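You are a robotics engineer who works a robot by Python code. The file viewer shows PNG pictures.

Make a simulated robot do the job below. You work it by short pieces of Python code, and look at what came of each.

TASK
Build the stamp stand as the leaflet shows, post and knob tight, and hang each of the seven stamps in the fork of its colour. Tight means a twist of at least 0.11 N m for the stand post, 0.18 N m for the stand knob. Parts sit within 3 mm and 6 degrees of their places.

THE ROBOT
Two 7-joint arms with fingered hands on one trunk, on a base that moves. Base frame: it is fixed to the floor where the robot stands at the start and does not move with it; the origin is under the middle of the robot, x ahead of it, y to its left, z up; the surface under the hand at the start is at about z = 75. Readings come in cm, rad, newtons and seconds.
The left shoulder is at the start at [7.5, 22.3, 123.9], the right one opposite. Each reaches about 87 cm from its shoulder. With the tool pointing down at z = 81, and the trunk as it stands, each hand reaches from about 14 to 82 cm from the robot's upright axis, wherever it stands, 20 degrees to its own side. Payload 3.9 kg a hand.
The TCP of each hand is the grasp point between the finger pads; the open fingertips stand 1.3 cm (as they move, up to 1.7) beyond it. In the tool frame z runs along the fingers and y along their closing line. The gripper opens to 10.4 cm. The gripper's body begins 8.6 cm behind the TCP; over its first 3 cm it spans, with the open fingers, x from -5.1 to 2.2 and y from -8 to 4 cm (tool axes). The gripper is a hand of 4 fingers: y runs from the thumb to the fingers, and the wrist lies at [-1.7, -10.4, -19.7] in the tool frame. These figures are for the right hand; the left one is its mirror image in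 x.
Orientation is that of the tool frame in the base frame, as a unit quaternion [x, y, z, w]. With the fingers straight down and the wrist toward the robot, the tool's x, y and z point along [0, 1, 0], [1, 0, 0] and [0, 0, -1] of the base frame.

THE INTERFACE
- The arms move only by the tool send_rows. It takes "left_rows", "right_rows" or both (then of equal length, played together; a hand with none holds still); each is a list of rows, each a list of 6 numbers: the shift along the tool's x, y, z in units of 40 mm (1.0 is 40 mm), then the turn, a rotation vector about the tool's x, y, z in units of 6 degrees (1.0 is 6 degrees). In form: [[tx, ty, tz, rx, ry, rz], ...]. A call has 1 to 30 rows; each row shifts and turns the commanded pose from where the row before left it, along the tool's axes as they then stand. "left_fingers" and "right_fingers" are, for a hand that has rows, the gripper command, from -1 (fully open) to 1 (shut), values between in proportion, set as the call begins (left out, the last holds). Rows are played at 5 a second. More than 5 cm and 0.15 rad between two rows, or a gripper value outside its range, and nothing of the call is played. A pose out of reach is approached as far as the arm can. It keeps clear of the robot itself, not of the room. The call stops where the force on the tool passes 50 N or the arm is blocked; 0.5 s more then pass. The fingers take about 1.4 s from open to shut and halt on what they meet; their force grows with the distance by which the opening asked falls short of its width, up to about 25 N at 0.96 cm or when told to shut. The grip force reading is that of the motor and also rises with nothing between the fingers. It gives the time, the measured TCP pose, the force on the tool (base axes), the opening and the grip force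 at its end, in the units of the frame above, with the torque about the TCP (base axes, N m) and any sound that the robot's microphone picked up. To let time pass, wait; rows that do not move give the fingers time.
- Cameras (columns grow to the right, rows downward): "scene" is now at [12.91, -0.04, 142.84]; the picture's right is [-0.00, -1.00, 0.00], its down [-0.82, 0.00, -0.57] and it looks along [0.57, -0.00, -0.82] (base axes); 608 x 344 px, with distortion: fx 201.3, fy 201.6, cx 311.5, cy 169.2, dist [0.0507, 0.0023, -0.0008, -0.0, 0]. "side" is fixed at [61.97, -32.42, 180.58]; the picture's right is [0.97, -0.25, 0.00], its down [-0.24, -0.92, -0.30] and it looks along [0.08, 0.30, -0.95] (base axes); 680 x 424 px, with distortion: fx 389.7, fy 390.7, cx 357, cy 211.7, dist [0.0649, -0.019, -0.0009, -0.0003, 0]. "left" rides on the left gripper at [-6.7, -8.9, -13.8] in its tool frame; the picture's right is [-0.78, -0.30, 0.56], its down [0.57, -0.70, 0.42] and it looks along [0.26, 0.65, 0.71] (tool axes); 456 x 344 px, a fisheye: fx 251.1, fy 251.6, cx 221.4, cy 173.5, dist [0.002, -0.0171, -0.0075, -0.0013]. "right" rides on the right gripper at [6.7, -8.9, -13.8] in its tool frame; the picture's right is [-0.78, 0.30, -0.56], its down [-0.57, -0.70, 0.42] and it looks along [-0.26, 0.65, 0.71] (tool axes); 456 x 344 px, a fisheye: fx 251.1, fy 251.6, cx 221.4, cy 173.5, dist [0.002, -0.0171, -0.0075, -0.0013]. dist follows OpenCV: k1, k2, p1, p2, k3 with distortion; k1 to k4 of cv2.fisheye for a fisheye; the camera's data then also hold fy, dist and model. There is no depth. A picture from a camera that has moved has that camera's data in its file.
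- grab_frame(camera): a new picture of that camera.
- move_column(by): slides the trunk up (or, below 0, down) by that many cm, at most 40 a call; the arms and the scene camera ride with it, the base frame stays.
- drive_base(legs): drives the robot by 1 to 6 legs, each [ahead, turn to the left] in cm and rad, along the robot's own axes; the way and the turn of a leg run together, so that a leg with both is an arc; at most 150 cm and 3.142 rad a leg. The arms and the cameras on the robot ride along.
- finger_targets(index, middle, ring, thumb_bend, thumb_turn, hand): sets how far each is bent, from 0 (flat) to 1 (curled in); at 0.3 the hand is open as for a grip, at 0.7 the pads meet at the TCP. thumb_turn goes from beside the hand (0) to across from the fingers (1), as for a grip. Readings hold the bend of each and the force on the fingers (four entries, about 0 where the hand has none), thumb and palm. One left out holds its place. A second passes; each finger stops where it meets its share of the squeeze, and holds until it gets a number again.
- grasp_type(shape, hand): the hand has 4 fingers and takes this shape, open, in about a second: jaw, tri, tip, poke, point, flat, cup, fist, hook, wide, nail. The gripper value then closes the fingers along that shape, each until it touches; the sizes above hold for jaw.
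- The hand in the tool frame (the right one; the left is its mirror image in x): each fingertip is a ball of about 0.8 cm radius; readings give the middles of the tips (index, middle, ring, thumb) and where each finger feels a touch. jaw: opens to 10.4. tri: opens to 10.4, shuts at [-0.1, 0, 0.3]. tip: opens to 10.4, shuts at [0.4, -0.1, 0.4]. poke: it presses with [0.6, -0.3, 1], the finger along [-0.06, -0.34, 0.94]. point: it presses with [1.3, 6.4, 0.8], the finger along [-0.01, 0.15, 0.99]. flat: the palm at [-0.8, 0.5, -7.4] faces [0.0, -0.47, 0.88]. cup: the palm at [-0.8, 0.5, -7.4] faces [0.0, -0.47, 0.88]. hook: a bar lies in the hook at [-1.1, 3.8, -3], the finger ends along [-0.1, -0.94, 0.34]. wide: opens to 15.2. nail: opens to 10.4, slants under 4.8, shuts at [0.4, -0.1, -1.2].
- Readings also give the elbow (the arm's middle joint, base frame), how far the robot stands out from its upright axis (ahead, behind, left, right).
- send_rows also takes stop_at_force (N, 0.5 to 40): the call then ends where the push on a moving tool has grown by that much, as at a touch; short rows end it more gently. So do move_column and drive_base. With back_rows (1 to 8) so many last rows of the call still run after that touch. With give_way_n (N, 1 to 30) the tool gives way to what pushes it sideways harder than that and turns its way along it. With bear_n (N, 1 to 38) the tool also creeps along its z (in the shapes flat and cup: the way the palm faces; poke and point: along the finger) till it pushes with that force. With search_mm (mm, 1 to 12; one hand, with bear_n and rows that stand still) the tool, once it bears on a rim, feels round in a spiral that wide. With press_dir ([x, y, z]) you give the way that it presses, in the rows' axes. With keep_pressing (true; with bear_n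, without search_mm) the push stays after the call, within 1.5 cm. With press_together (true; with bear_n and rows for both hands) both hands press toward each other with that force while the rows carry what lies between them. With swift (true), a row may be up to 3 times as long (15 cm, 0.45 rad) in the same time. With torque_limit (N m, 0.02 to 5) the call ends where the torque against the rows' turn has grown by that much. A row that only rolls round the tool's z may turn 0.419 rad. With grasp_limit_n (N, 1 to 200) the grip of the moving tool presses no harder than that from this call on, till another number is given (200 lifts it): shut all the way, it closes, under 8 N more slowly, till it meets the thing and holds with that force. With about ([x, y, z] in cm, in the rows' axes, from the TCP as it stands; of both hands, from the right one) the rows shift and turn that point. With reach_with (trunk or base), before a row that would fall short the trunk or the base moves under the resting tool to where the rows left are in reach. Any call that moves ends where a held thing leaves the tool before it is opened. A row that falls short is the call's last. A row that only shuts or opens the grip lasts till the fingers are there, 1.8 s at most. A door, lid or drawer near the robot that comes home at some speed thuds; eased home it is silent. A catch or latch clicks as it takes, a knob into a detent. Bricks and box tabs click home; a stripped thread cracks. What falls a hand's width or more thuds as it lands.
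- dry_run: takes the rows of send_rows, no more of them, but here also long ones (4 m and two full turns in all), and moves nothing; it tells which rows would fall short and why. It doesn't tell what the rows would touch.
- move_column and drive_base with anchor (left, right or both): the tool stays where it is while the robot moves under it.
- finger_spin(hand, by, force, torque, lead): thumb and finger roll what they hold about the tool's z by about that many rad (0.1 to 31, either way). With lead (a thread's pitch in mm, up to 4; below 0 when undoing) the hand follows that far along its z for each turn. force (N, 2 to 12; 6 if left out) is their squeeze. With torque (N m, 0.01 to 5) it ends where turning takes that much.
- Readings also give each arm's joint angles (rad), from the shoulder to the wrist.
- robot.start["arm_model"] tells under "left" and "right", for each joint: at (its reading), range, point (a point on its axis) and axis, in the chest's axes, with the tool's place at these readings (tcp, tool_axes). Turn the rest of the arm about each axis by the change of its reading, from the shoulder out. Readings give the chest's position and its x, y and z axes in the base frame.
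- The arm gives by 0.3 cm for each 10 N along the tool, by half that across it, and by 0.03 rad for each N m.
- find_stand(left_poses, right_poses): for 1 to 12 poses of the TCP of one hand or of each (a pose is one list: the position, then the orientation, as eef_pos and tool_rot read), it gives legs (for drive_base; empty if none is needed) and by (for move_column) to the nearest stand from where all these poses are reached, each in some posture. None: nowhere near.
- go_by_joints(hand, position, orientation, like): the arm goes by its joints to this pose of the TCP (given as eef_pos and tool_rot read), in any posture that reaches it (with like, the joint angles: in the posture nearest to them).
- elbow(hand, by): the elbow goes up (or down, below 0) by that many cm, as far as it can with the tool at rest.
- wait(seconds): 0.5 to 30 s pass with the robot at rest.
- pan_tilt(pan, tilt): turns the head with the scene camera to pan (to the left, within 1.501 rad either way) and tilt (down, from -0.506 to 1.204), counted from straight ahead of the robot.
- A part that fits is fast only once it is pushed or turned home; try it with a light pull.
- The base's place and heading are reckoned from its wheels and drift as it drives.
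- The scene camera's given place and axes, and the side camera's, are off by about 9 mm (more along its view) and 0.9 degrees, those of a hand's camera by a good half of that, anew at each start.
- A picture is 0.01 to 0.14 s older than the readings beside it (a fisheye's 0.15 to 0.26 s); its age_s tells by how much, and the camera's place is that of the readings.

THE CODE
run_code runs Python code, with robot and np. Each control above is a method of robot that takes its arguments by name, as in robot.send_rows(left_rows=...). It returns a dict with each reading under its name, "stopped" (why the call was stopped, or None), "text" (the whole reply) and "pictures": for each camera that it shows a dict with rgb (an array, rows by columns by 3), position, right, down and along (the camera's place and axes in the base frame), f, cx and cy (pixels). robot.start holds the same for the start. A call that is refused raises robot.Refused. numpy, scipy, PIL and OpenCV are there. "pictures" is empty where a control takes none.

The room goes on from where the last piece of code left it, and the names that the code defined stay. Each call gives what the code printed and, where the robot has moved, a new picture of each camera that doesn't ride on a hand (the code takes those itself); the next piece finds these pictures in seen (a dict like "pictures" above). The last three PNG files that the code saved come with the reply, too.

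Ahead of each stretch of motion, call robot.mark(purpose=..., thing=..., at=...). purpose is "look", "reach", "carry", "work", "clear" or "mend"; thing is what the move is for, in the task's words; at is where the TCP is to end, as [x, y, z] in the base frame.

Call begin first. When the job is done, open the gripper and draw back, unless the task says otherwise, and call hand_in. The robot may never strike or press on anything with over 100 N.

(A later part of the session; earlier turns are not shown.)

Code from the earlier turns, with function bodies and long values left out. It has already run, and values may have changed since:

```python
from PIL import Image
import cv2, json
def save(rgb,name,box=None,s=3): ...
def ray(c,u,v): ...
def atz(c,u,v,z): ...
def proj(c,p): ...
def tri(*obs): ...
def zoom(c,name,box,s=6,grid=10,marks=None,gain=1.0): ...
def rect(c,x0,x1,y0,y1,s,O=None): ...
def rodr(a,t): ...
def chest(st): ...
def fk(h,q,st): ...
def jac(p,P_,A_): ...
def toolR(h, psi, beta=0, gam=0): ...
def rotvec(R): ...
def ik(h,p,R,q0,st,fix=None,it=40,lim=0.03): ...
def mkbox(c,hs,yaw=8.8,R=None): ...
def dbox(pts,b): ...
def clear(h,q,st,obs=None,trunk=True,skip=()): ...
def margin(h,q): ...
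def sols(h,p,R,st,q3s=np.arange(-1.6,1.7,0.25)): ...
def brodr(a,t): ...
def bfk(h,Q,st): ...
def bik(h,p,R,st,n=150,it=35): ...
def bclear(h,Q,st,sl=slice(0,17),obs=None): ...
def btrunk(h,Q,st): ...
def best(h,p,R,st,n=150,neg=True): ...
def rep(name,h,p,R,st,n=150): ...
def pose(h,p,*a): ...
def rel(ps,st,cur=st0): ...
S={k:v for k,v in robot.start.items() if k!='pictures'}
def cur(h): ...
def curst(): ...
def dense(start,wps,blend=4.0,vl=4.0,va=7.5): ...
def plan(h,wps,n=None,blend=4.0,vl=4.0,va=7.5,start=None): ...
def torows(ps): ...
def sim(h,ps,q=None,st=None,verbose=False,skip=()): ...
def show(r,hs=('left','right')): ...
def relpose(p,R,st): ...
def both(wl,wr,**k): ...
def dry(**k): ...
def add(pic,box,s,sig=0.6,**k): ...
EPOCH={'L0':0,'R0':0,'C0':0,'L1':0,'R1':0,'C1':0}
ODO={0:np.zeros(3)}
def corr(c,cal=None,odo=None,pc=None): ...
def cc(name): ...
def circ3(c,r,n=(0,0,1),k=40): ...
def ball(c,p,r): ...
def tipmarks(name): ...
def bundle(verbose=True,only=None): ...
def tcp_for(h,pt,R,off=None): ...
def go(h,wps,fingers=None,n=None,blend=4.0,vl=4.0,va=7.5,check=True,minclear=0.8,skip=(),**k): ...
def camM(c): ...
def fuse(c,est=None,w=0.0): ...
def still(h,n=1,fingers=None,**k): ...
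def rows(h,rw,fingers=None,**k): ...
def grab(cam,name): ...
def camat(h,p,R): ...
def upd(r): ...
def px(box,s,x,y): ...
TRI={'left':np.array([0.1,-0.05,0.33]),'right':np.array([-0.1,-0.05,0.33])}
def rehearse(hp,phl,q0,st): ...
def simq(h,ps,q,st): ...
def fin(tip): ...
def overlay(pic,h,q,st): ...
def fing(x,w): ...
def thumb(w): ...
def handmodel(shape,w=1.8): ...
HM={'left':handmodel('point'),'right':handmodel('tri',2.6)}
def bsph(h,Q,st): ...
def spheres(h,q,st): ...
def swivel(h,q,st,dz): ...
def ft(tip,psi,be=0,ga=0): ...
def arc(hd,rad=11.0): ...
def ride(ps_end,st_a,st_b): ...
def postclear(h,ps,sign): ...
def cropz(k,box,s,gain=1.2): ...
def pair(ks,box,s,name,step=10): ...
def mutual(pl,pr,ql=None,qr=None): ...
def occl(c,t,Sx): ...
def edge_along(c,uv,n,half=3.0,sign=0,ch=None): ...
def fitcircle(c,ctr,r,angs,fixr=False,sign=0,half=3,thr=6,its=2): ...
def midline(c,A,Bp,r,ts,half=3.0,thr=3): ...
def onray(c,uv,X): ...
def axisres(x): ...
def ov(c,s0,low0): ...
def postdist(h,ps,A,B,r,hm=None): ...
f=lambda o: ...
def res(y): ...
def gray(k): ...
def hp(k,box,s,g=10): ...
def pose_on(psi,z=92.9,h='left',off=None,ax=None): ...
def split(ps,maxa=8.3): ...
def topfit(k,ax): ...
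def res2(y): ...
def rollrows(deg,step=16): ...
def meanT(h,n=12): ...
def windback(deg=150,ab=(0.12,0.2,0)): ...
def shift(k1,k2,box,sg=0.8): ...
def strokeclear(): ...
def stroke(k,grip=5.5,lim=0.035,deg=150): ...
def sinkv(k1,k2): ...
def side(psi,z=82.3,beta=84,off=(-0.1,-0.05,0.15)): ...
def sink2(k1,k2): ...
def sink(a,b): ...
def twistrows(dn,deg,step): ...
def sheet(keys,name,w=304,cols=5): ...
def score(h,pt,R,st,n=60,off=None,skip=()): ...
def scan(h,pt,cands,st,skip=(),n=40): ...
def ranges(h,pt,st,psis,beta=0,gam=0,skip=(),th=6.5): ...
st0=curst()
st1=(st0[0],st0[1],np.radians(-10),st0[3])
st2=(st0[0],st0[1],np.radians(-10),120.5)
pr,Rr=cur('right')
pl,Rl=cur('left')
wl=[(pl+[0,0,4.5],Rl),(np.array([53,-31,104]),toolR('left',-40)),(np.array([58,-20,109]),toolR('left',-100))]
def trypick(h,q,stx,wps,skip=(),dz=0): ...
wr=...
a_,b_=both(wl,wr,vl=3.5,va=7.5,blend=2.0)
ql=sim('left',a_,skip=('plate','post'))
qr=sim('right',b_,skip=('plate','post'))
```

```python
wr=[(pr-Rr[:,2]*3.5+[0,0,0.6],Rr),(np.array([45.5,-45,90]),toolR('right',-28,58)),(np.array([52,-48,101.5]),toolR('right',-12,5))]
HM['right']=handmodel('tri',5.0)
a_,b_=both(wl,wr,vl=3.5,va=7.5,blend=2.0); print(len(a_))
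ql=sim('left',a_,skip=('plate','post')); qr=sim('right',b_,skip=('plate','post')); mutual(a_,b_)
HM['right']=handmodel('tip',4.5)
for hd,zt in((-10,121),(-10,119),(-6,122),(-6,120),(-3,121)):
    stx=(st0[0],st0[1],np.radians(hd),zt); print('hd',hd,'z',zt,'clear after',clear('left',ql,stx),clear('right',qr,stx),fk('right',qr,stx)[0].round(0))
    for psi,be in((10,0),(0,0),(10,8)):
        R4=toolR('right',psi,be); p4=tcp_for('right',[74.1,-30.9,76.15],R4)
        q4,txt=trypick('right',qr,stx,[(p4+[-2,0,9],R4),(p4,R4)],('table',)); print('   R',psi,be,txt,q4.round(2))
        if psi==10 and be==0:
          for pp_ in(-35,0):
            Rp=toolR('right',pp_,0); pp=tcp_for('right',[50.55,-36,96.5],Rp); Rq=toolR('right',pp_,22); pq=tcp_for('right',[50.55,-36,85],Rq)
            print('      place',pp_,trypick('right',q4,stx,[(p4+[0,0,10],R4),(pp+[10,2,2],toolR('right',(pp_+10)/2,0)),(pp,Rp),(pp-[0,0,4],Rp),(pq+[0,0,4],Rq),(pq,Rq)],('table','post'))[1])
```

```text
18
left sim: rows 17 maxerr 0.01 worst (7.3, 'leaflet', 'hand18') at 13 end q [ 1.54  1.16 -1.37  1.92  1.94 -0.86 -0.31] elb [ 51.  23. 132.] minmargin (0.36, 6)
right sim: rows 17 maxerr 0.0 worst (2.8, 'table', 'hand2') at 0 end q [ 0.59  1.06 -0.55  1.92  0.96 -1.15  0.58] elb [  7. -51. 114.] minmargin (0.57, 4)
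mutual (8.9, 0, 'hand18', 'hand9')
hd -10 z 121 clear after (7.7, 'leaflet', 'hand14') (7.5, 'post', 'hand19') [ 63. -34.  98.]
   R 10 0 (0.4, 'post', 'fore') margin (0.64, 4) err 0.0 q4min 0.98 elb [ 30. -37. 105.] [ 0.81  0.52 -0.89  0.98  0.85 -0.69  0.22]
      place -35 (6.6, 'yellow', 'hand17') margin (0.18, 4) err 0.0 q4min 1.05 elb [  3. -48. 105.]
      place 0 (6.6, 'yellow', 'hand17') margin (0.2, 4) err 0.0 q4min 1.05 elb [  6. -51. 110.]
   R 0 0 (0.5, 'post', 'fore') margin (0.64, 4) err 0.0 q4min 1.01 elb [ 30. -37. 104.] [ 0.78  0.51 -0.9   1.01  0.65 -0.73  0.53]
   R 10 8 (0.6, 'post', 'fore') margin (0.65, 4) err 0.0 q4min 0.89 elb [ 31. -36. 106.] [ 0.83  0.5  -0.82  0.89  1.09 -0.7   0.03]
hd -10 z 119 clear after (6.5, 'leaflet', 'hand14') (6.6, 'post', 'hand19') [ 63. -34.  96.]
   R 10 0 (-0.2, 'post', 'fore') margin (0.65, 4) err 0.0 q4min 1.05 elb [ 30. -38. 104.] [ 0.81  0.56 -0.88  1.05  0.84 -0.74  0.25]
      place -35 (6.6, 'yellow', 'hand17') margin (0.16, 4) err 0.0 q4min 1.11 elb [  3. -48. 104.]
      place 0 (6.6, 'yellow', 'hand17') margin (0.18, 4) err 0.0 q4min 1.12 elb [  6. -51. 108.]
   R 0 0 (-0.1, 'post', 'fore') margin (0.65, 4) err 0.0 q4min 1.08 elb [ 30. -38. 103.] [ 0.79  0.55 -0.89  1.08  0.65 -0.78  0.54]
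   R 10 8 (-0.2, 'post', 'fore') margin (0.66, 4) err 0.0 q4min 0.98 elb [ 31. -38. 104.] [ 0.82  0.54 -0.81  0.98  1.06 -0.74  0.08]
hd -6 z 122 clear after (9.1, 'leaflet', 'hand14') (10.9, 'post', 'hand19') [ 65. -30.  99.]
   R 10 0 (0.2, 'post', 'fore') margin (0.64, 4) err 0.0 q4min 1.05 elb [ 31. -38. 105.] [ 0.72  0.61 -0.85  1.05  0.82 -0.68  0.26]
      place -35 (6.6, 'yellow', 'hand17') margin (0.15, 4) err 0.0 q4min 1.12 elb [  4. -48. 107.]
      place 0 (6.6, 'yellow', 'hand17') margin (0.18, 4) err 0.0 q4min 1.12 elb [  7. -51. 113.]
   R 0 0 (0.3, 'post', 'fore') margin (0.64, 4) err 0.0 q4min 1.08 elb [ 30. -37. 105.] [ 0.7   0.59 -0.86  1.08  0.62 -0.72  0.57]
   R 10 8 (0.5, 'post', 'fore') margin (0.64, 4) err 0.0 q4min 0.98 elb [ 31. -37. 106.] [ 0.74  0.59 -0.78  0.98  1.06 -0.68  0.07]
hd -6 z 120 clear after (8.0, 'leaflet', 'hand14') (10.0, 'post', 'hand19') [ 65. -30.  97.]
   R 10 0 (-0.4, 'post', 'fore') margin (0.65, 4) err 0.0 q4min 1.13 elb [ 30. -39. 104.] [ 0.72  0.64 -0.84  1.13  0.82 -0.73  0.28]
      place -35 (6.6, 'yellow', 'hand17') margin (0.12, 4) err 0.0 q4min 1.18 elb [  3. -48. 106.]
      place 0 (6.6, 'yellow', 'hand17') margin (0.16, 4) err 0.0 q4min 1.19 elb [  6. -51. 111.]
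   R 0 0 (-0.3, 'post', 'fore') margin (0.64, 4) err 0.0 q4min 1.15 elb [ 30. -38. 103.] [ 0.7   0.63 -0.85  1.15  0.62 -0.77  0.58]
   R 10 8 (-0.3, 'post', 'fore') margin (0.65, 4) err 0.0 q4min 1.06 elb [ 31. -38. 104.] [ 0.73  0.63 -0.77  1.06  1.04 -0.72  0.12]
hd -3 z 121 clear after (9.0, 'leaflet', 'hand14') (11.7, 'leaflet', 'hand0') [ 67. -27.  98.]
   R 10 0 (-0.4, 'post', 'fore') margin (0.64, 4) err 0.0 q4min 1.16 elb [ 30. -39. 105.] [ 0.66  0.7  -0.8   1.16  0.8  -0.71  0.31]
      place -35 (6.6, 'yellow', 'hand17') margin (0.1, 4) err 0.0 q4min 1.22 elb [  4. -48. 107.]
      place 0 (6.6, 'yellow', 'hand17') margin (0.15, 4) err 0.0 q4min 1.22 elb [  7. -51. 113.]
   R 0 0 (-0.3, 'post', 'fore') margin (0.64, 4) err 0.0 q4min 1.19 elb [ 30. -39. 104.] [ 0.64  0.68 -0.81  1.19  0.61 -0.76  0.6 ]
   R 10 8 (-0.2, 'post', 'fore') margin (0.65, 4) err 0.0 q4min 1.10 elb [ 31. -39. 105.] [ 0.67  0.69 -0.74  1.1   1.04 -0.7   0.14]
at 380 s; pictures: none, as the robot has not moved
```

```python
wr=[(pr-Rr[:,2]*3.5+[0,0,0.6],Rr),(np.array([46,-44.5,91]),toolR('right',-42,58)),(np.array([54,-45,102.5]),toolR('right',-50,5))]
HM['right']=handmodel('tri',5.0)
a_,b_=both(wl,wr,vl=3.5,va=7.5,blend=2.0); print(len(a_))
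ql=sim('left',a_,skip=('plate','post')); qr=sim('right',b_,skip=('plate','post')); mutual(a_,b_)
print(min(postdist('right',b_,np.array([50.55,-36,76]),np.array([50.55,-36,94.7]),0.9)))
HM['right']=handmodel('tip',4.5)
for hd,zt in((-10,121),(-6,122),(-6,124.5),(-2,124.5)):
    stx=(st0[0],st0[1],np.radians(hd),zt); print('hd',hd,'z',zt,'clear after',clear('left',ql,stx),clear('right',qr,stx),fk('right',qr,stx)[0].round(0))
    for psi,be in((-40,0),(-50,0),(-60,0),(-60,8),(-68,0)):
      for dz in (0,6):
        R4=toolR('right',psi,be); p4=tcp_for('right',[74.1,-30.9,76.15],R4)
        q4,txt=trypick('right',qr,stx,[(p4+[-2,0,9],R4),(p4,R4)],('table',),dz); print('   R',psi,be,dz,txt,q4.round(2))
```

```text
18
left sim: rows 17 maxerr 0.01 worst (7.3, 'leaflet', 'hand18') at 13 end q [ 1.54  1.16 -1.37  1.92  1.94 -0.86 -0.31] elb [ 51.  23. 132.] minmargin (0.36, 6)
right sim: rows 17 maxerr 0.01 worst (2.8, 'table', 'hand2') at 0 end q [ 0.65  0.75 -0.6   1.91  0.43 -1.63  1.25] elb [ 13. -47. 109.] minmargin (0.38, 6)
mutual (8.4, 17, 'hand13', 'hand0')
(2.03, 11)
hd -10 z 121 clear after (7.7, 'leaflet', 'hand14') (11.6, 'leaflet', 'fore') [ 64. -30.  99.]
   R -40 0 0 (3.4, 'leaflet', 'fore') margin (0.41, 6) err 0.0 q4min 0.90 elb [ 31. -33. 104.] [ 0.82  0.36 -0.94  0.9   0.26 -1.07  1.37]
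   R -40 0 6 (3.4, 'post', 'fore') margin (0.52, 6) err 0.0 q4min 0.94 elb [ 32. -34. 106.] [ 0.9   0.45 -1.16  0.94  0.42 -1.04  1.49]
   R -50 0 0 (2.8, 'leaflet', 'fore') margin (0.39, 6) err 0.0 q4min 0.81 elb [ 33. -31. 104.] [ 0.86  0.3  -0.95  0.81  0.25 -1.15  1.52]
   R -50 0 6 (2.9, 'leaflet', 'fore') margin (0.5, 6) err 0.0 q4min 0.85 elb [ 33. -32. 106.] [ 0.94  0.38 -1.17  0.85  0.43 -1.14  1.62]
   R -60 0 0 (2.2, 'leaflet', 'fore') margin (0.38, 6) err 0.0 q4min 0.67 elb [ 34. -28. 105.] [ 0.92  0.22 -0.96  0.67  0.26 -1.22  1.66]
   R -60 0 6 (2.6, 'leaflet', 'fore') margin (0.47, 6) err 0.0 q4min 0.72 elb [ 34. -30. 107.] [ 0.98  0.3  -1.18  0.72  0.46 -1.21  1.74]
   R -60 8 0 (2.2, 'leaflet', 'fore') margin (0.39, 6) err 0.0 q4min 0.87 elb [ 31. -31. 103.] [ 0.8   0.31 -0.89  0.87  0.17 -1.17  1.74]
   R -60 8 6 (2.4, 'leaflet', 'fore') margin (0.5, 6) err 0.0 q4min 0.92 elb [ 32. -33. 105.] [ 0.88  0.4  -1.12  0.92  0.35 -1.16  1.85]
   R -68 0 0 (1.8, 'leaflet', 'fore') margin (0.36, 6) err 0.0 q4min 0.48 elb [ 35. -25. 107.] [ 1.    0.13 -0.97  0.48  0.3  -1.23  1.75]
   R -68 0 6 (2.3, 'leaflet', 'fore') margin (0.42, 6) err 0.0 q4min 0.55 elb [ 35. -27. 107.] [ 1.03  0.2  -1.19  0.55  0.5  -1.23  1.82]
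hd -6 z 122 clear after (9.1, 'leaflet', 'hand14') (9.5, 'leaflet', 'hand19') [ 66. -26. 100.]
   R -40 0 0 (3.2, 'leaflet', 'fore') margin (0.41, 6) err 0.0 q4min 0.98 elb [ 32. -33. 104.] [ 0.74  0.45 -0.89  0.98  0.23 -1.08  1.4 ]
   R -40 0 6 (2.9, 'post', 'fore') margin (0.52, 6) err 0.0 q4min 1.02 elb [ 33. -35. 106.] [ 0.83  0.54 -1.12  1.02  0.39 -1.05  1.52]
   R -50 0 0 (2.7, 'leaflet', 'fore') margin (0.39, 6) err 0.0 q4min 0.90 elb [ 33. -32. 104.] [ 0.78  0.39 -0.9   0.9   0.22 -1.17  1.55]
   R -50 0 6 (2.7, 'leaflet', 'fore') margin (0.5, 6) err 0.0 q4min 0.95 elb [ 34. -34. 106.] [ 0.86  0.48 -1.13  0.95  0.4  -1.15  1.66]
   R -60 0 0 (2.2, 'leaflet', 'fore') margin (0.38, 6) err 0.0 q4min 0.79 elb [ 34. -30. 105.] [ 0.83  0.32 -0.91  0.79  0.23 -1.25  1.68]
   R -60 0 6 (2.5, 'leaflet', 'fore') margin (0.47, 6) err 0.0 q4min 0.84 elb [ 35. -31. 107.] [ 0.9   0.41 -1.14  0.84  0.43 -1.24  1.78]
   R -60 8 0 (2.0, 'leaflet', 'fore') margin (0.4, 6) err 0.0 q4min 0.95 elb [ 32. -32. 103.] [ 0.72  0.39 -0.84  0.95  0.14 -1.19  1.76]
   R -60 8 6 (2.1, 'leaflet', 'fore') margin (0.5, 6) err 0.0 q4min 1.00 elb [ 33. -34. 105.] [ 0.81  0.5  -1.08  1.    0.33 -1.17  1.89]
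   R -68 0 0 (1.9, 'leaflet', 'fore') margin (0.36, 6) err 0.0 q4min 0.66 elb [ 35. -27. 106.] [ 0.89  0.26 -0.91  0.66  0.25 -1.29  1.78]
   R -68 0 6 (2.4, 'leaflet', 'fore') margin (0.42, 6) err 0.0 q4min 0.72 elb [ 36. -29. 107.] [ 0.95  0.34 -1.14  0.72  0.46 -1.28  1.86]
hd -6 z 124.5 clear after (10.9, 'leaflet', 'hand14') (9.9, 'leaflet', 'hand19') [ 66. -26. 102.]
   R -40 0 0 (3.3, 'leaflet', 'fore') margin (0.41, 6) err 0.0 q4min 0.87 elb [ 32. -32. 106.] [ 0.75  0.4  -0.92  0.87  0.22 -1.01  1.42]
   R -40 0 6 (3.4, 'leaflet', 'fore') margin (0.52, 6) err 0.0 q4min 0.91 elb [ 33. -34. 108.] [ 0.83  0.49 -1.15  0.91  0.38 -0.99  1.54]
   R -50 0 0 (2.7, 'leaflet', 'fore') margin (0.4, 6) err 0.0 q4min 0.78 elb [ 33. -30. 107.] [ 0.79  0.34 -0.93  0.78  0.21 -1.09  1.57]
   R -50 0 6 (2.8, 'leaflet', 'fore') margin (0.51, 6) err 0.0 q4min 0.83 elb [ 34. -32. 108.] [ 0.86  0.42 -1.16  0.83  0.39 -1.08  1.67]
   R -60 0 0 (2.1, 'leaflet', 'fore') margin (0.39, 6) err 0.0 q4min 0.64 elb [ 34. -28. 107.] [ 0.85  0.26 -0.94  0.64  0.23 -1.16  1.7 ]
   R -60 0 6 (2.6, 'leaflet', 'fore') margin (0.49, 6) err 0.0 q4min 0.70 elb [ 35. -29. 109.] [ 0.91  0.34 -1.17  0.7   0.43 -1.15  1.78]
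   R -60 8 0 (2.2, 'leaflet', 'fore') margin (0.4, 6) err 0.0 q4min 0.84 elb [ 32. -31. 105.] [ 0.73  0.35 -0.87  0.84  0.13 -1.11  1.78]
   R -60 8 6 (2.2, 'leaflet', 'fore') margin (0.51, 6) err 0.0 q4min 0.89 elb [ 33. -33. 107.] [ 0.81  0.44 -1.11  0.89  0.32 -1.1   1.9 ]
   R -68 0 0 (1.6, 'leaflet', 'fore') margin (0.38, 6) err 0.0 q4min 0.44 elb [ 36. -25. 109.] [ 0.93  0.17 -0.95  0.44  0.28 -1.17  1.79]
   R -68 0 6 (2.2, 'leaflet', 'fore') margin (0.45, 6) err 0.0 q4min 0.52 elb [ 36. -26. 109.] [ 0.96  0.24 -1.18  0.52  0.48 -1.18  1.85]
hd -2 z 124.5 clear after (11.5, 'leaflet', 'hand14') (8.7, 'leaflet', 'hand19') [ 68. -22. 102.]
   R -40 0 0 (3.0, 'leaflet', 'fore') margin (0.41, 6) err 0.0 q4min 0.99 elb [ 32. -33. 105.] [ 0.66  0.5  -0.86  0.99  0.2  -1.05  1.43]
   R -40 0 6 (3.1, 'leaflet', 'fore') margin (0.52, 6) err 0.0 q4min 1.03 elb [ 33. -35. 108.] [ 0.75  0.6  -1.1   1.03  0.36 -1.02  1.57]
   R -50 0 0 (2.6, 'leaflet', 'fore') margin (0.39, 6) err 0.0 q4min 0.91 elb [ 33. -32. 106.] [ 0.7   0.45 -0.87  0.91  0.19 -1.14  1.58]
   R -50 0 6 (2.6, 'leaflet', 'fore') margin (0.51, 6) err 0.0 q4min 0.96 elb [ 34. -34. 108.] [ 0.79  0.54 -1.11  0.96  0.38 -1.12  1.7 ]
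   R -60 0 0 (2.1, 'leaflet', 'fore') margin (0.38, 6) err 0.0 q4min 0.81 elb [ 34. -30. 106.] [ 0.76  0.38 -0.87  0.81  0.2  -1.22  1.71]
   R -60 0 6 (2.5, 'leaflet', 'fore') margin (0.49, 6) err 0.0 q4min 0.86 elb [ 35. -31. 108.] [ 0.83  0.47 -1.12  0.86  0.41 -1.21  1.82]
   R -60 8 0 (1.8, 'leaflet', 'fore') margin (0.4, 6) err 0.0 q4min 0.96 elb [ 32. -32. 105.] [ 0.65  0.44 -0.81  0.96  0.12 -1.15  1.79]
   R -60 8 6 (1.9, 'leaflet', 'fore') margin (0.51, 6) err 0.0 q4min 1.01 elb [ 33. -34. 107.] [ 0.74  0.55 -1.06  1.01  0.31 -1.14  1.93]
   R -68 0 0 (2.0, 'leaflet', 'fore') margin (0.37, 6) err 0.0 q4min 0.69 elb [ 36. -28. 107.] [ 0.81  0.32 -0.87  0.69  0.22 -1.27  1.81]
   R -68 0 6 (2.4, 'leaflet', 'fore') margin (0.44, 6) err 0.0 q4min 0.75 elb [ 36. -29. 108.] [ 0.87  0.41 -1.12  0.75  0.44 -1.26  1.9 ]
at 380 s; pictures: none, as the robot has not moved
```

```python
wr=[(pr-Rr[:,2]*3.5+[0,0,0.6],Rr),(np.array([46,-44.5,91]),toolR('right',-42,58)),(np.array([55,-46,101.5]),toolR('right',-55,3))]
wl=[(pl+[0,0,4.5],Rl),(np.array([53,-31,104]),toolR('left',-40)),(np.array([59,-19,108]),toolR('left',-115))]
HM['right']=handmodel('tri',5.0)
a_,b_=both(wl,wr,vl=3.5,va=7.5,blend=2.0); print(len(a_))
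ql=sim('left',a_,skip=('plate','post')); qr=sim('right',b_,skip=('plate','post')); mutual(a_,b_)
for hd in np.linspace(st0[2],np.radians(-7),4):
    st=(st0[0],st0[1],hd,st0[3]); print(round(np.degrees(hd)),clear('left',ql,st),clear('right',qr,st),fk('left',ql,st)[0].round(1),fk('right',qr,st)[0].round(1))
robot.mark(purpose='clear',thing='stand post',at=[55,-46,101.5])
r=upd(robot.send_rows(left_rows=[[0]*6]*2+torows(a_),right_rows=[[0]*6]*2+torows(b_),left_fingers=0.2,right_fingers=0.0)); show(r)
cL=grab('left','L67'); cR=grab('right','R67')
Image.fromarray(np.hstack([cL['rgb'],cR['rgb']])).resize((1824,688),Image.BICUBIC).save('a.png')
```

```text
20
left sim: rows 19 maxerr 0.01 worst (6.6, 'leaflet', 'hand18') at 13 end q [ 1.48  1.1  -1.3   1.76  2.12 -1.02 -0.71] elb [ 51.  22. 131.] minmargin (0.36, 6)
right sim: rows 19 maxerr 0.02 worst (2.8, 'table', 'hand2') at 0 end q [ 0.69  0.68 -0.62  1.81  0.37 -1.67  1.28] elb [ 15. -46. 109.] minmargin (0.34, 6)
mutual (8.9, 0, 'hand18', 'hand9')
-26 (9.4, 'leaflet', 'hand18') (8.9, 'post', 'hand18') [ 59. -19. 108.] [ 55.  -46.  101.5]
-19 (7.8, 'leaflet', 'hand14') (8.7, 'post', 'hand18') [ 60.7 -13.2 108. ] [ 59.6 -40.4 101.5]
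-13 (8.8, 'leaflet', 'hand14') (11.7, 'post', 'hand18') [ 61.7  -7.2 108. ] [ 63.6 -34.4 101.5]
-7 (9.8, 'leaflet', 'hand14') (10.9, 'leaflet', 'hand18') [ 62.1  -1.1 108. ] [ 66.9 -28.  101.5]
t 385.8 stopped None
left [ 58.77 -18.94 108.05] psi -115.0 z [ 0. -0. -1.] F [-0.5, 0.2, -0.4] T [-0.06, -0.04, 0.02] w 4.03 gf 0.1 ff [0.0, 0.1, 0.0, 0.0, 0.1, 0.1]
   q [ 1.457  1.098 -1.269  1.77   2.107 -1.031 -0.703] elb [51.24, 22.18, 129.99] (9.3, 'leaflet', 'hand18') chest z 124.52
right [ 54.94 -46.02 101.65] psi -55.3 z [ 0.037  0.028 -0.999] F [0.6, -0.5, 0.1] T [-0.01, 0.03, 0.02] w 5.11 gf 0.1 ff [0.0, 0.0, 0.0, 0.0, 0.0, 0.1]
   q [ 0.675  0.646 -0.595  1.796  0.332 -1.691  1.253] elb [14.94, -44.99, 108.33] (8.9, 'post', 'hand18') chest z 124.52
   left joints allow a turn about the tool's z of : [2.443, -3.316]
   right joints allow a turn about the tool's z of : [0.524, -2.967]
at 386 s; pictures: scene, side, a.png
```

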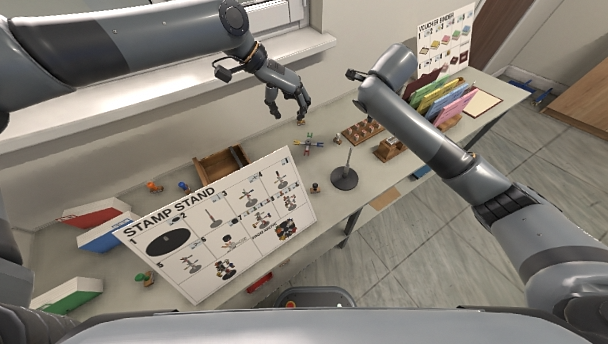

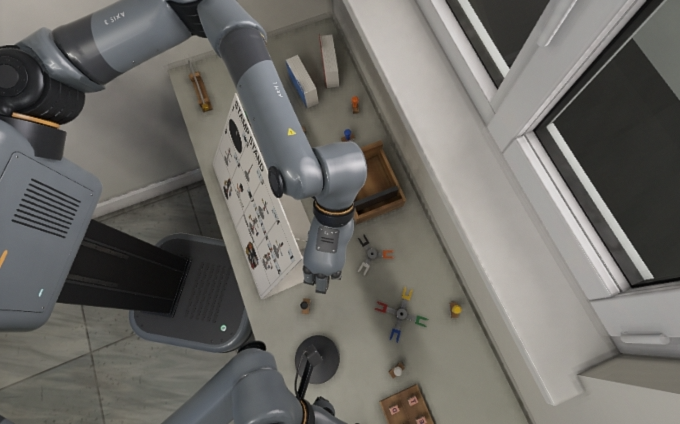

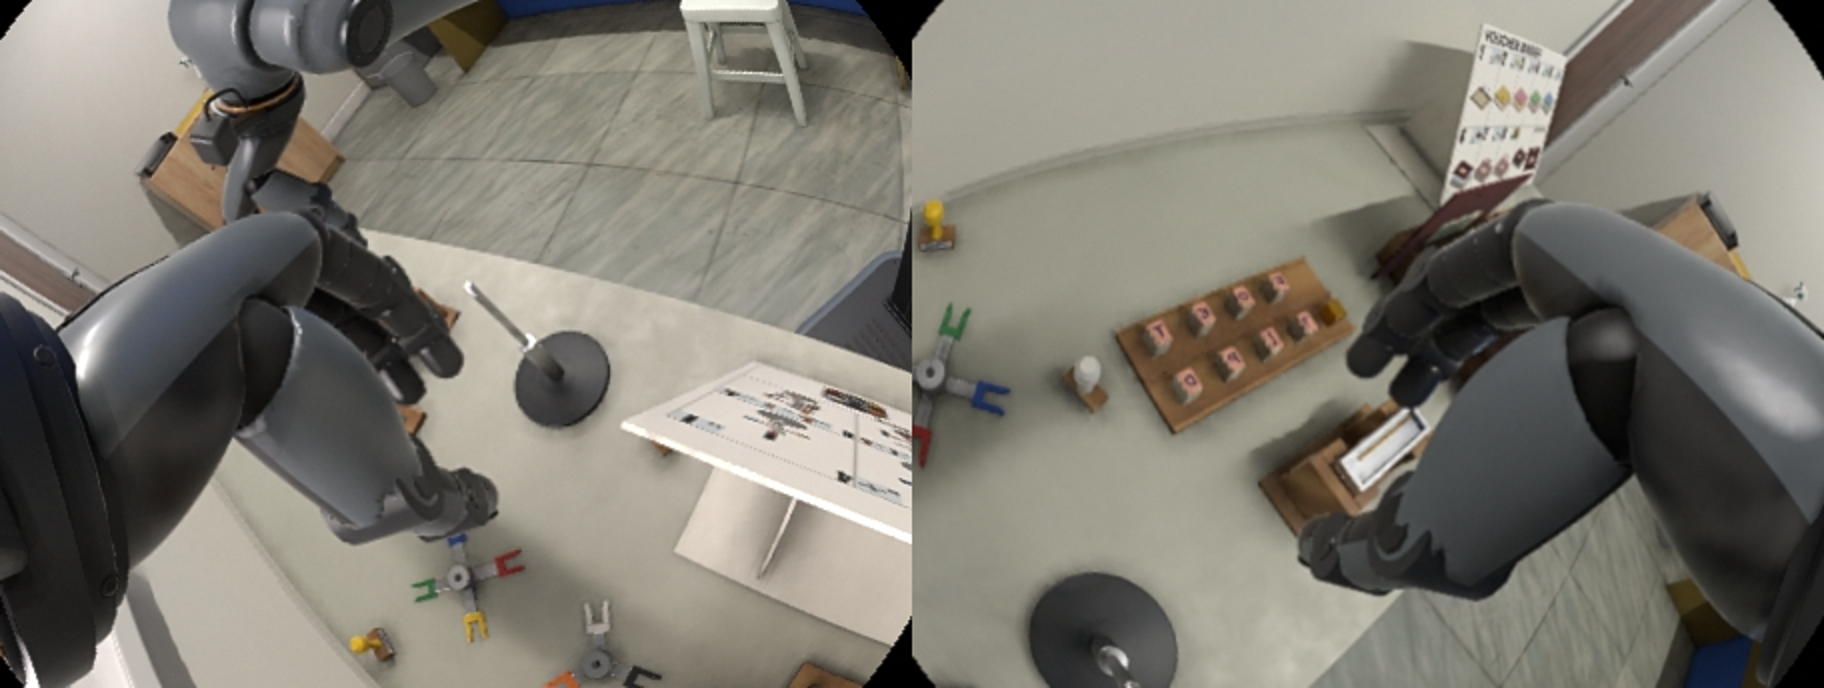

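```python
robot.mark(purpose='reach',thing='four-fork star',at=[66.9,-28,101.5])
r=upd(robot.drive_base(legs=[[0,0.322]])); show(r); print(S['robot x, y, heading'],curst())
r=upd(robot.grasp_type(shape='tip',hand='right'))
cL=grab('left','L68'); cR=grab('right','R68'); cS=grab('side','S68')
Image.fromarray(np.hstack([cL['rgb'],cR['rgb']])).resize((1824,688),Image.BICUBIC).save('a.png')
print(ODO,{k:EPOCH[k] for k in list(EPOCH)[-3:]})
```

```text
t 387.7 stopped None
left [ 62.01  -0.48 108.03] psi -95.8 z [ 0.002 -0.002 -1.   ] F [0.0, -0.1, 0.1] T [0.0, -0.05, 0.02] w 4.03 gf 0.1 ff [0.1, 0.0, 0.0, 0.0, 0.0, 0.0]
   q [ 1.457  1.094 -1.267  1.766  2.107 -1.033 -0.702] elb [41.14, 35.55, 130.34] (9.8, 'leaflet', 'hand14') chest z 124.49
right [ 67.26 -27.28 101.5 ] psi -36.3 z [ 0.028  0.037 -0.999] F [0.7, 0.4, 0.4] T [0.0, -0.05, -0.01] w 5.11 gf 0.1 ff [0.1, 0.0, 0.0, 0.1, 0.0, 0.1]
   q [ 0.675  0.646 -0.593  1.796  0.332 -1.691  1.251] elb [29.0, -39.14, 108.08] (10.8, 'leaflet', 'hand18') chest z 124.49
[5.69, -0.6, -0.113] (5.68, -0.71, np.float64(-0.11162899523965844), 124.49)
{0: array([-0.03345354, -0.01448264, -0.00084269])} {'L1': 0, 'R1': 0, 'C1': 0}
at 389 s; pictures: scene, side, a.png
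```

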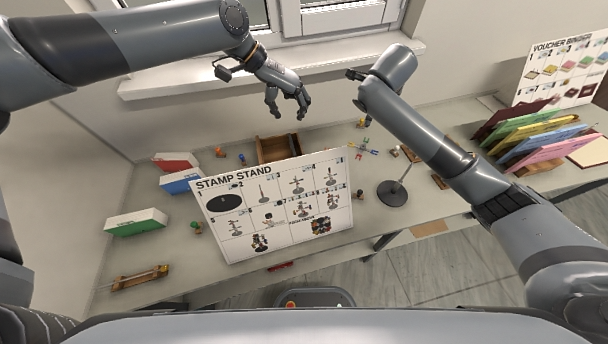

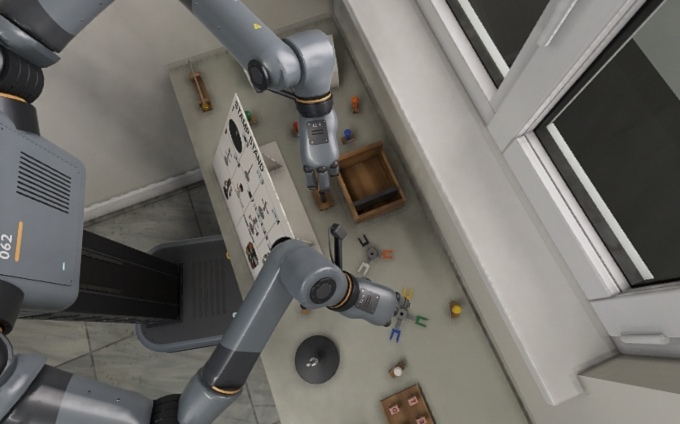

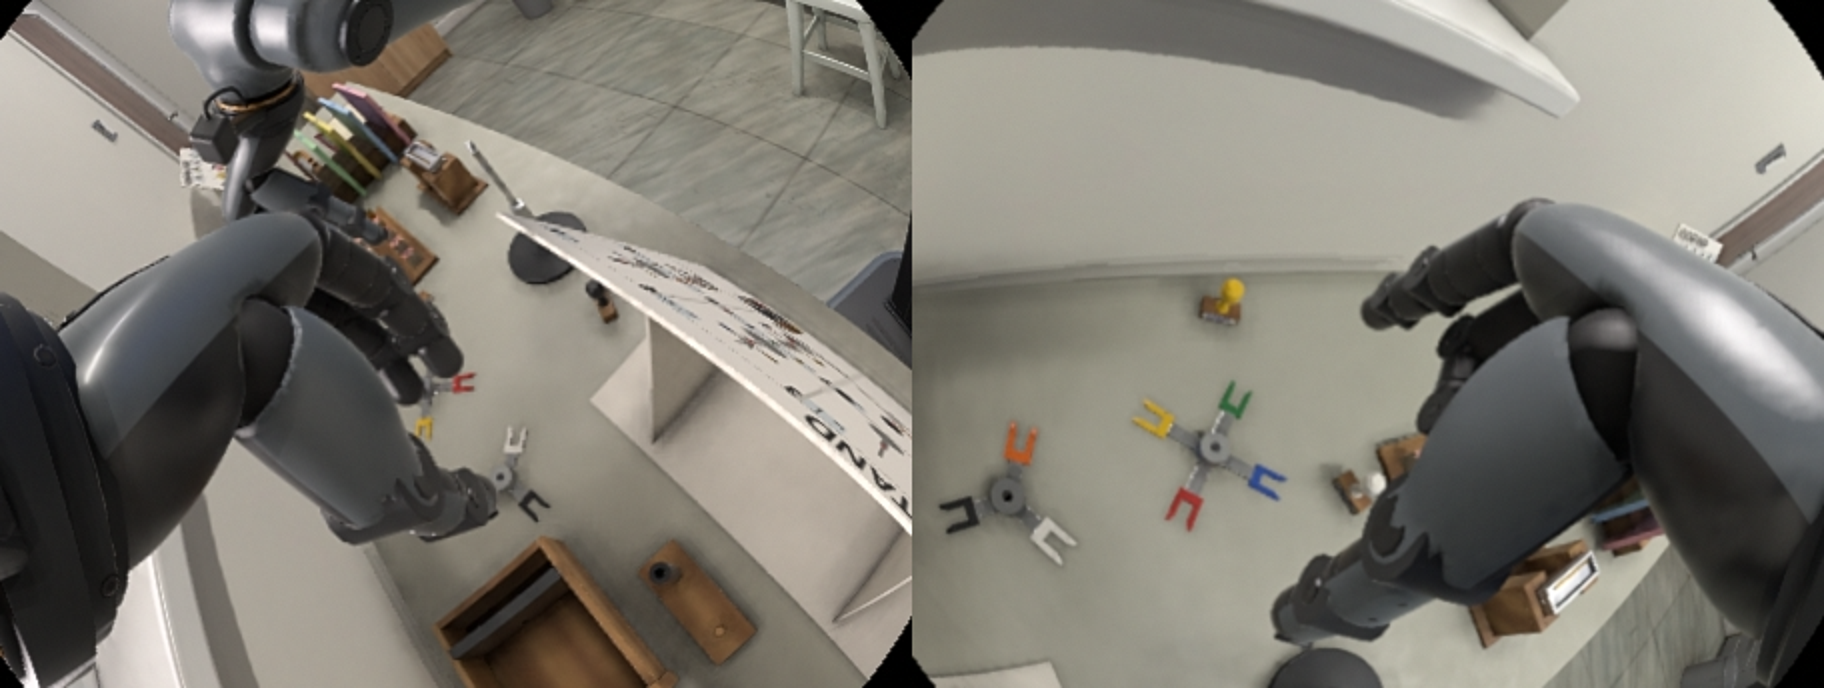

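```python
def darkblob(c,uv,rad=5,bright=False):
    g=cv2.cvtColor(c['rgb'],cv2.COLOR_RGB2GRAY).astype(float); u,v=uv
    for it in range(4):
        x0,y0=int(round(u))-rad-1,int(round(v))-rad-1; Y,X=np.mgrid[y0:y0+2*rad+3,x0:x0+2*rad+3]; P_=g[y0:y0+2*rad+3,x0:x0+2*rad+3]; m=(X-u)**2+(Y-v)**2<=rad**2
        if bright: P_=-P_
        ref=np.percentile(P_[m],65); w=np.clip(ref-P_-0.2*(ref-P_[m].min()),0,None)*m; u=(w*X).sum()/w.sum(); v=(w*Y).sum()/w.sum()
    return np.array([u,v])
u4=darkblob(cR,(151.5,223),4); u3=darkblob(cR,(47.5,247.5),4); print(u4,u3)
H4=atz(cR,*u4,76.8); H3=atz(cR,*u3,76.75); print('s4',H4,'s3',H3)
us=darkblob(cL,(329.5,286),4); print(us,'sleeve',atz(cL,*us,82.15))
an=np.radians(np.arange(0,360,15)); C=np.stack([np.cos(an),np.sin(an),0*an],1)
zoom(cR,'a.png',(105,180,200,275),9,marks=np.vstack([proj(cR,H4+1.3*C),[u4]]))
zoom(cL,'b.png',(305,260,385,340),10,marks=np.vstack([proj(cL,atz(cL,*us,82.15)+0.775*C[::2]),[us]]),gain=1.5)
c7=cc('L67'); u7=darkblob(c7,(229,288),3); print('L67 s4',atz(c7,*u7,76.8))
```

```text
[151.23029933 223.14477703] [ 47.36239853 247.88504844]
s4 [ 74.14075962 -30.66083276  76.8       ] s3 [ 70.87714039 -13.85037119  76.75      ]
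[329.20804247 286.04050732] sleeve [61.96184272  4.49845023 82.15      ]
L67 s4 [ 73.92714948 -31.14089721  76.8       ]
at 389 s; pictures: a.png, b.png
```

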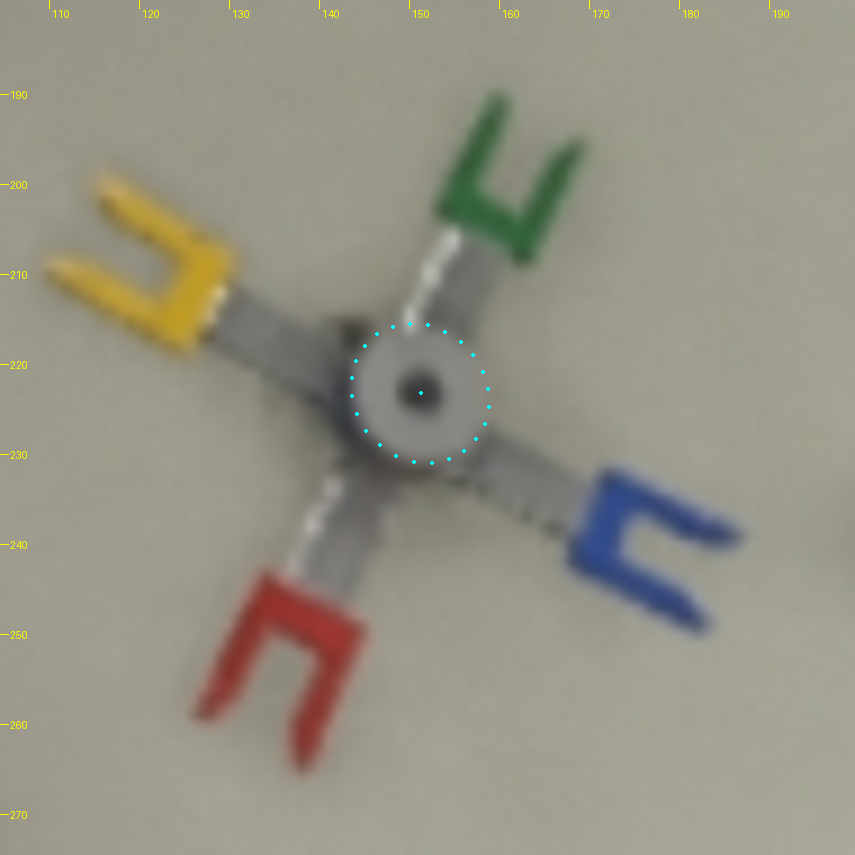

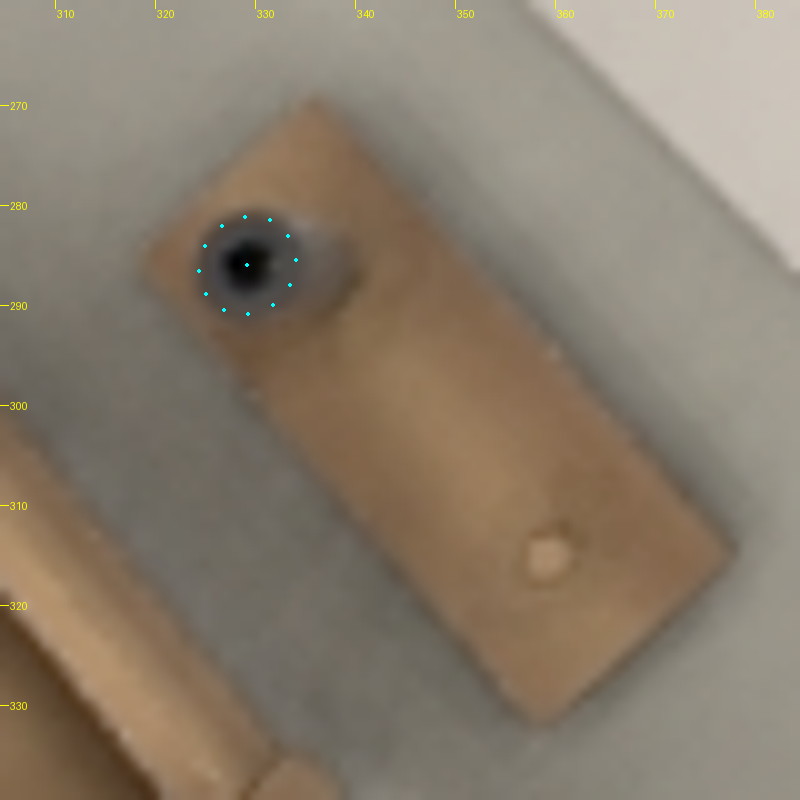

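```python
HM['right']=handmodel('tip',4.6); HM['left']=handmodel('tri',3.6)
PINH=np.array([0.42,-0.08,0.35])
R4=toolR('right',-42,0); p4=tcp_for('right',[H4[0],H4[1],76.25],R4,PINH)
RS=toolR('left',-100); pS=tcp_for('left',[61.96,4.5,81.0],RS,TRI['left'])
wr=[(p4+[-1.5,0,12],R4),(p4+[0,0,3.6],R4)]; wl=[(pS+[2.0,-0.5,17],RS),(pS+[0,0,5],RS)]
a_,b_=both(wl,wr,vl=3.2,va=7,blend=3.0); print(len(a_))
ql=sim('left',a_+[(pS,RS)],skip=('sleeve',)); qr=sim('right',b_+[(p4,R4)],skip=('table',)); mutual(a_,b_)
```

```text
10
left sim: rows 10 maxerr 0.01 worst (2.8, 'drawer', 'hand11') at 9 end q [ 1.06  0.88 -1.4   1.47  2.   -0.81 -1.17] elb [ 41.  34. 118.] minmargin (0.75, 4)
right sim: rows 10 maxerr 0.01 worst (3.7, 'leaflet', 'fore') at 6 end q [ 0.75  0.36 -0.87  0.85  0.18 -1.03  1.43] elb [ 32. -31. 106.] minmargin (0.35, 6)
mutual (9.2, 0, 'hand15', 'hand0')
at 389 s; pictures: none, as the robot has not moved
```

```python
robot.mark(purpose='reach',thing='four-fork star',at=[float(v) for v in p4])
r=upd(robot.send_rows(left_rows=torows(a_),right_rows=torows(b_),left_fingers=0.3,right_fingers=0.1)); show(r)
cL=grab('left','L69'); cR=grab('right','R69')
def tipsb(h): p,R=cur(h); return p+np.array(S[h+'_fingertips'])@R.T
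uv=proj(cR,H4); u4b=darkblob(cR,uv,6); print(uv,u4b,atz(cR,*u4b,76.8),tri((cc('R68'),*u4),(cR,*u4b)))
b=(int(uv[0])-90,int(uv[1])-90,int(uv[0])+70,int(uv[1])+70)
zoom(cR,'a.png',b,5.5,marks=np.vstack([proj(cR,atz(cR,*u4b,76.8)+1.3*C),proj(cR,tipsb('right')[[0,3]])]),gain=1.2)
SL=np.array([61.96,4.5,82.15]); uv=proj(cL,SL); usb=darkblob(cL,uv,6); print(uv,usb,atz(cL,*usb,82.15),tri((cc('L68'),*us),(cL,*usb)))
b=(int(uv[0])-70,int(uv[1])-80,int(uv[0])+90,int(uv[1])+70)
zoom(cL,'b.png',b,5.5,marks=np.vstack([proj(cL,atz(cL,*usb,82.15)+0.875*C),proj(cL,tipsb('left')[[0,1,3]])]),gain=1.5)
```

```text
t 391.8 stopped None
left [61.59  4.5  86.29] psi -99.9 z [-0.004 -0.004 -1.   ] F [0.6, 0.2, 0.8] T [-0.01, 0.04, 0.02] w 3.65 gf 0.0 ff [0.0, 0.0, 0.1, 0.1, 0.1, 0.0]
   q [ 1.126  0.97  -1.389  1.59   2.018 -0.843 -1.082] elb [40.96, 35.53, 120.47] (4.3, 'leaflet', 'hand0') chest z 124.3
right [ 73.9  -30.68  80.34] psi -41.8 z [ 0.004  0.002 -1.   ] F [-0.5, 0.5, -0.8] T [-0.02, 0.01, 0.01] w 4.58 gf 0.0 ff [0.0, 0.1, 0.0, 0.1, 0.1, 0.0]
   q [ 0.728  0.417 -0.824  1.016  0.182 -1.152  1.391] elb [31.46, -33.13, 105.88] (4.1, 'leaflet', 'fore') chest z 124.3
   left joints allow a turn about the tool's z of : [2.443, -0.349]
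   right joints allow a turn about the tool's z of : [0.524, -1.571]
[200.54399761 228.4574483 ] [198.38649837 228.35548655] [ 74.18227884 -30.47565618  76.8       ] (array([ 74.28430979, -30.85421227,  76.21861231]), [0.02, 0.02])
[246.29037069 230.95681184] [247.74578719 230.58570053] [61.83482436  4.56695689 82.15      ] (array([61.93968428,  4.45739845, 81.94261397]), [0.05, 0.05])
at 392 s; pictures: scene, side, a.png, b.png
```

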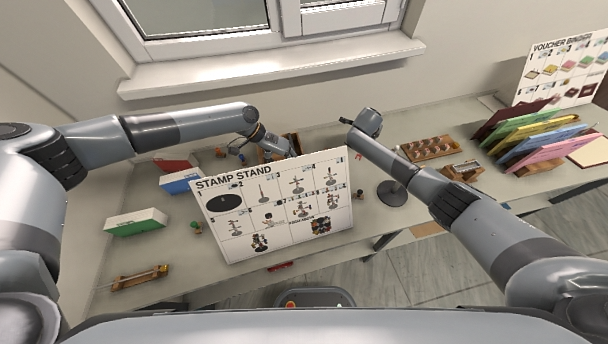

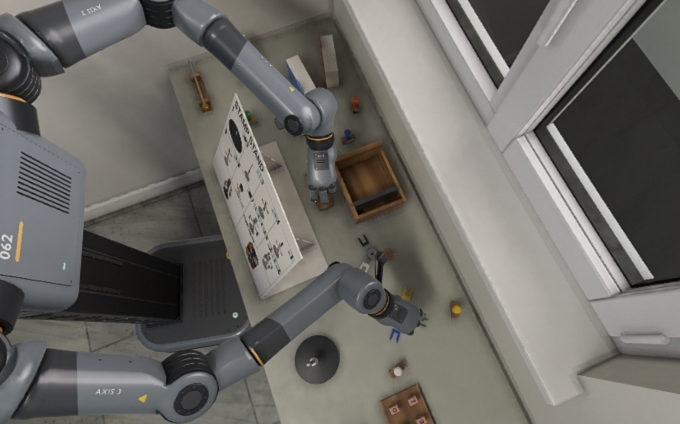

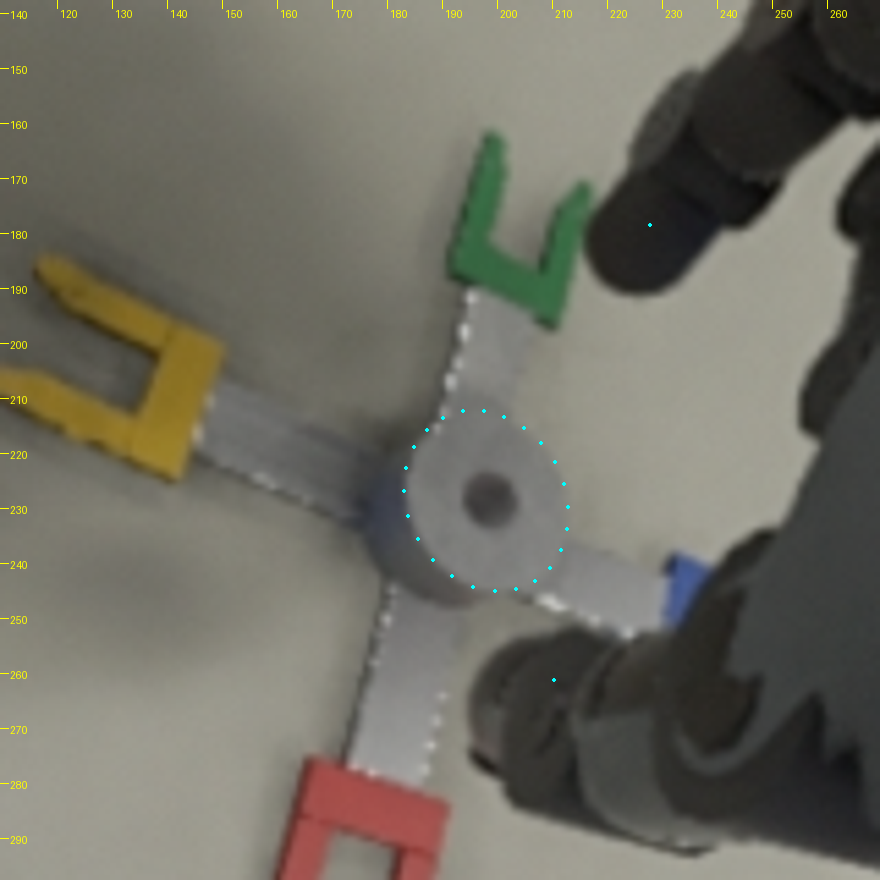

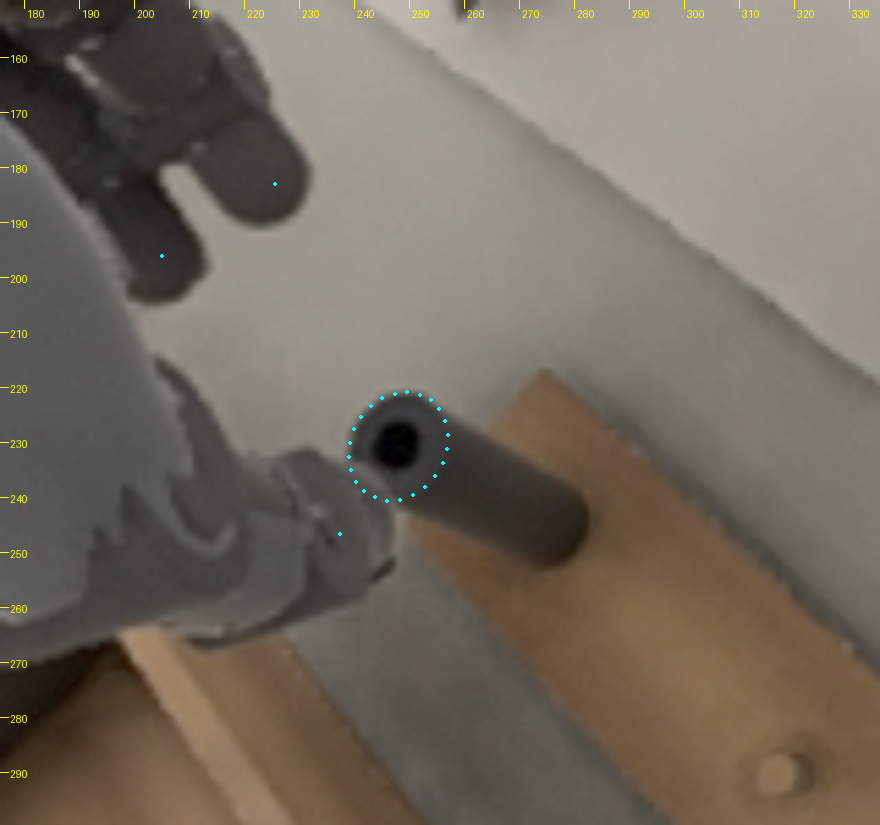

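```python
def topview(c,ctr,z,half,ppc=40,gain=1.2):
    n=int(2*half*ppc); g=(np.arange(n)-n/2+0.5)/ppc; Xr,Yr=np.meshgrid(g,g)   # picture up = +x, left = +y
    P_=np.stack([ctr[0]-Yr,ctr[1]-Xr,np.full_like(Xr,z)],-1).reshape(-1,3); uv=proj(c,P_).reshape(n,n,2).astype(np.float32)
    im=cv2.remap(c['rgb'],uv[...,0],uv[...,1],cv2.INTER_CUBIC); im=(255*(im/255.)**(1/gain)).astype(np.uint8)
    for i in range(-int(half),int(half)+1):
        for j in range(-int(half),int(half)+1): cv2.circle(im,(int(n/2+i*ppc),int(n/2+j*ppc)),2 if i==0 or j==0 else 1,(0,255,255),-1)
    return im
Image.fromarray(np.hstack([topview(cc('R68'),[74.15,-30.6],75.25,7.5,50),topview(cR,[74.15,-30.6],75.25,7.5,50)])).save('a.png')
for z in(76.3,76.5,76.7,76.9): print(z,atz(cR,*u4b,z).round(2),atz(cc('R68'),*u4,z).round(2))
```

```text
76.3 [ 74.26 -30.79  76.3 ] [ 74.28 -30.83  76.3 ]
76.5 [ 74.23 -30.67  76.5 ] [ 74.22 -30.76  76.5 ]
76.7 [ 74.2  -30.54  76.7 ] [ 74.17 -30.7   76.7 ]
76.9 [ 74.17 -30.41  76.9 ] [ 74.11 -30.63  76.9 ]
at 392 s; pictures: a.png
```

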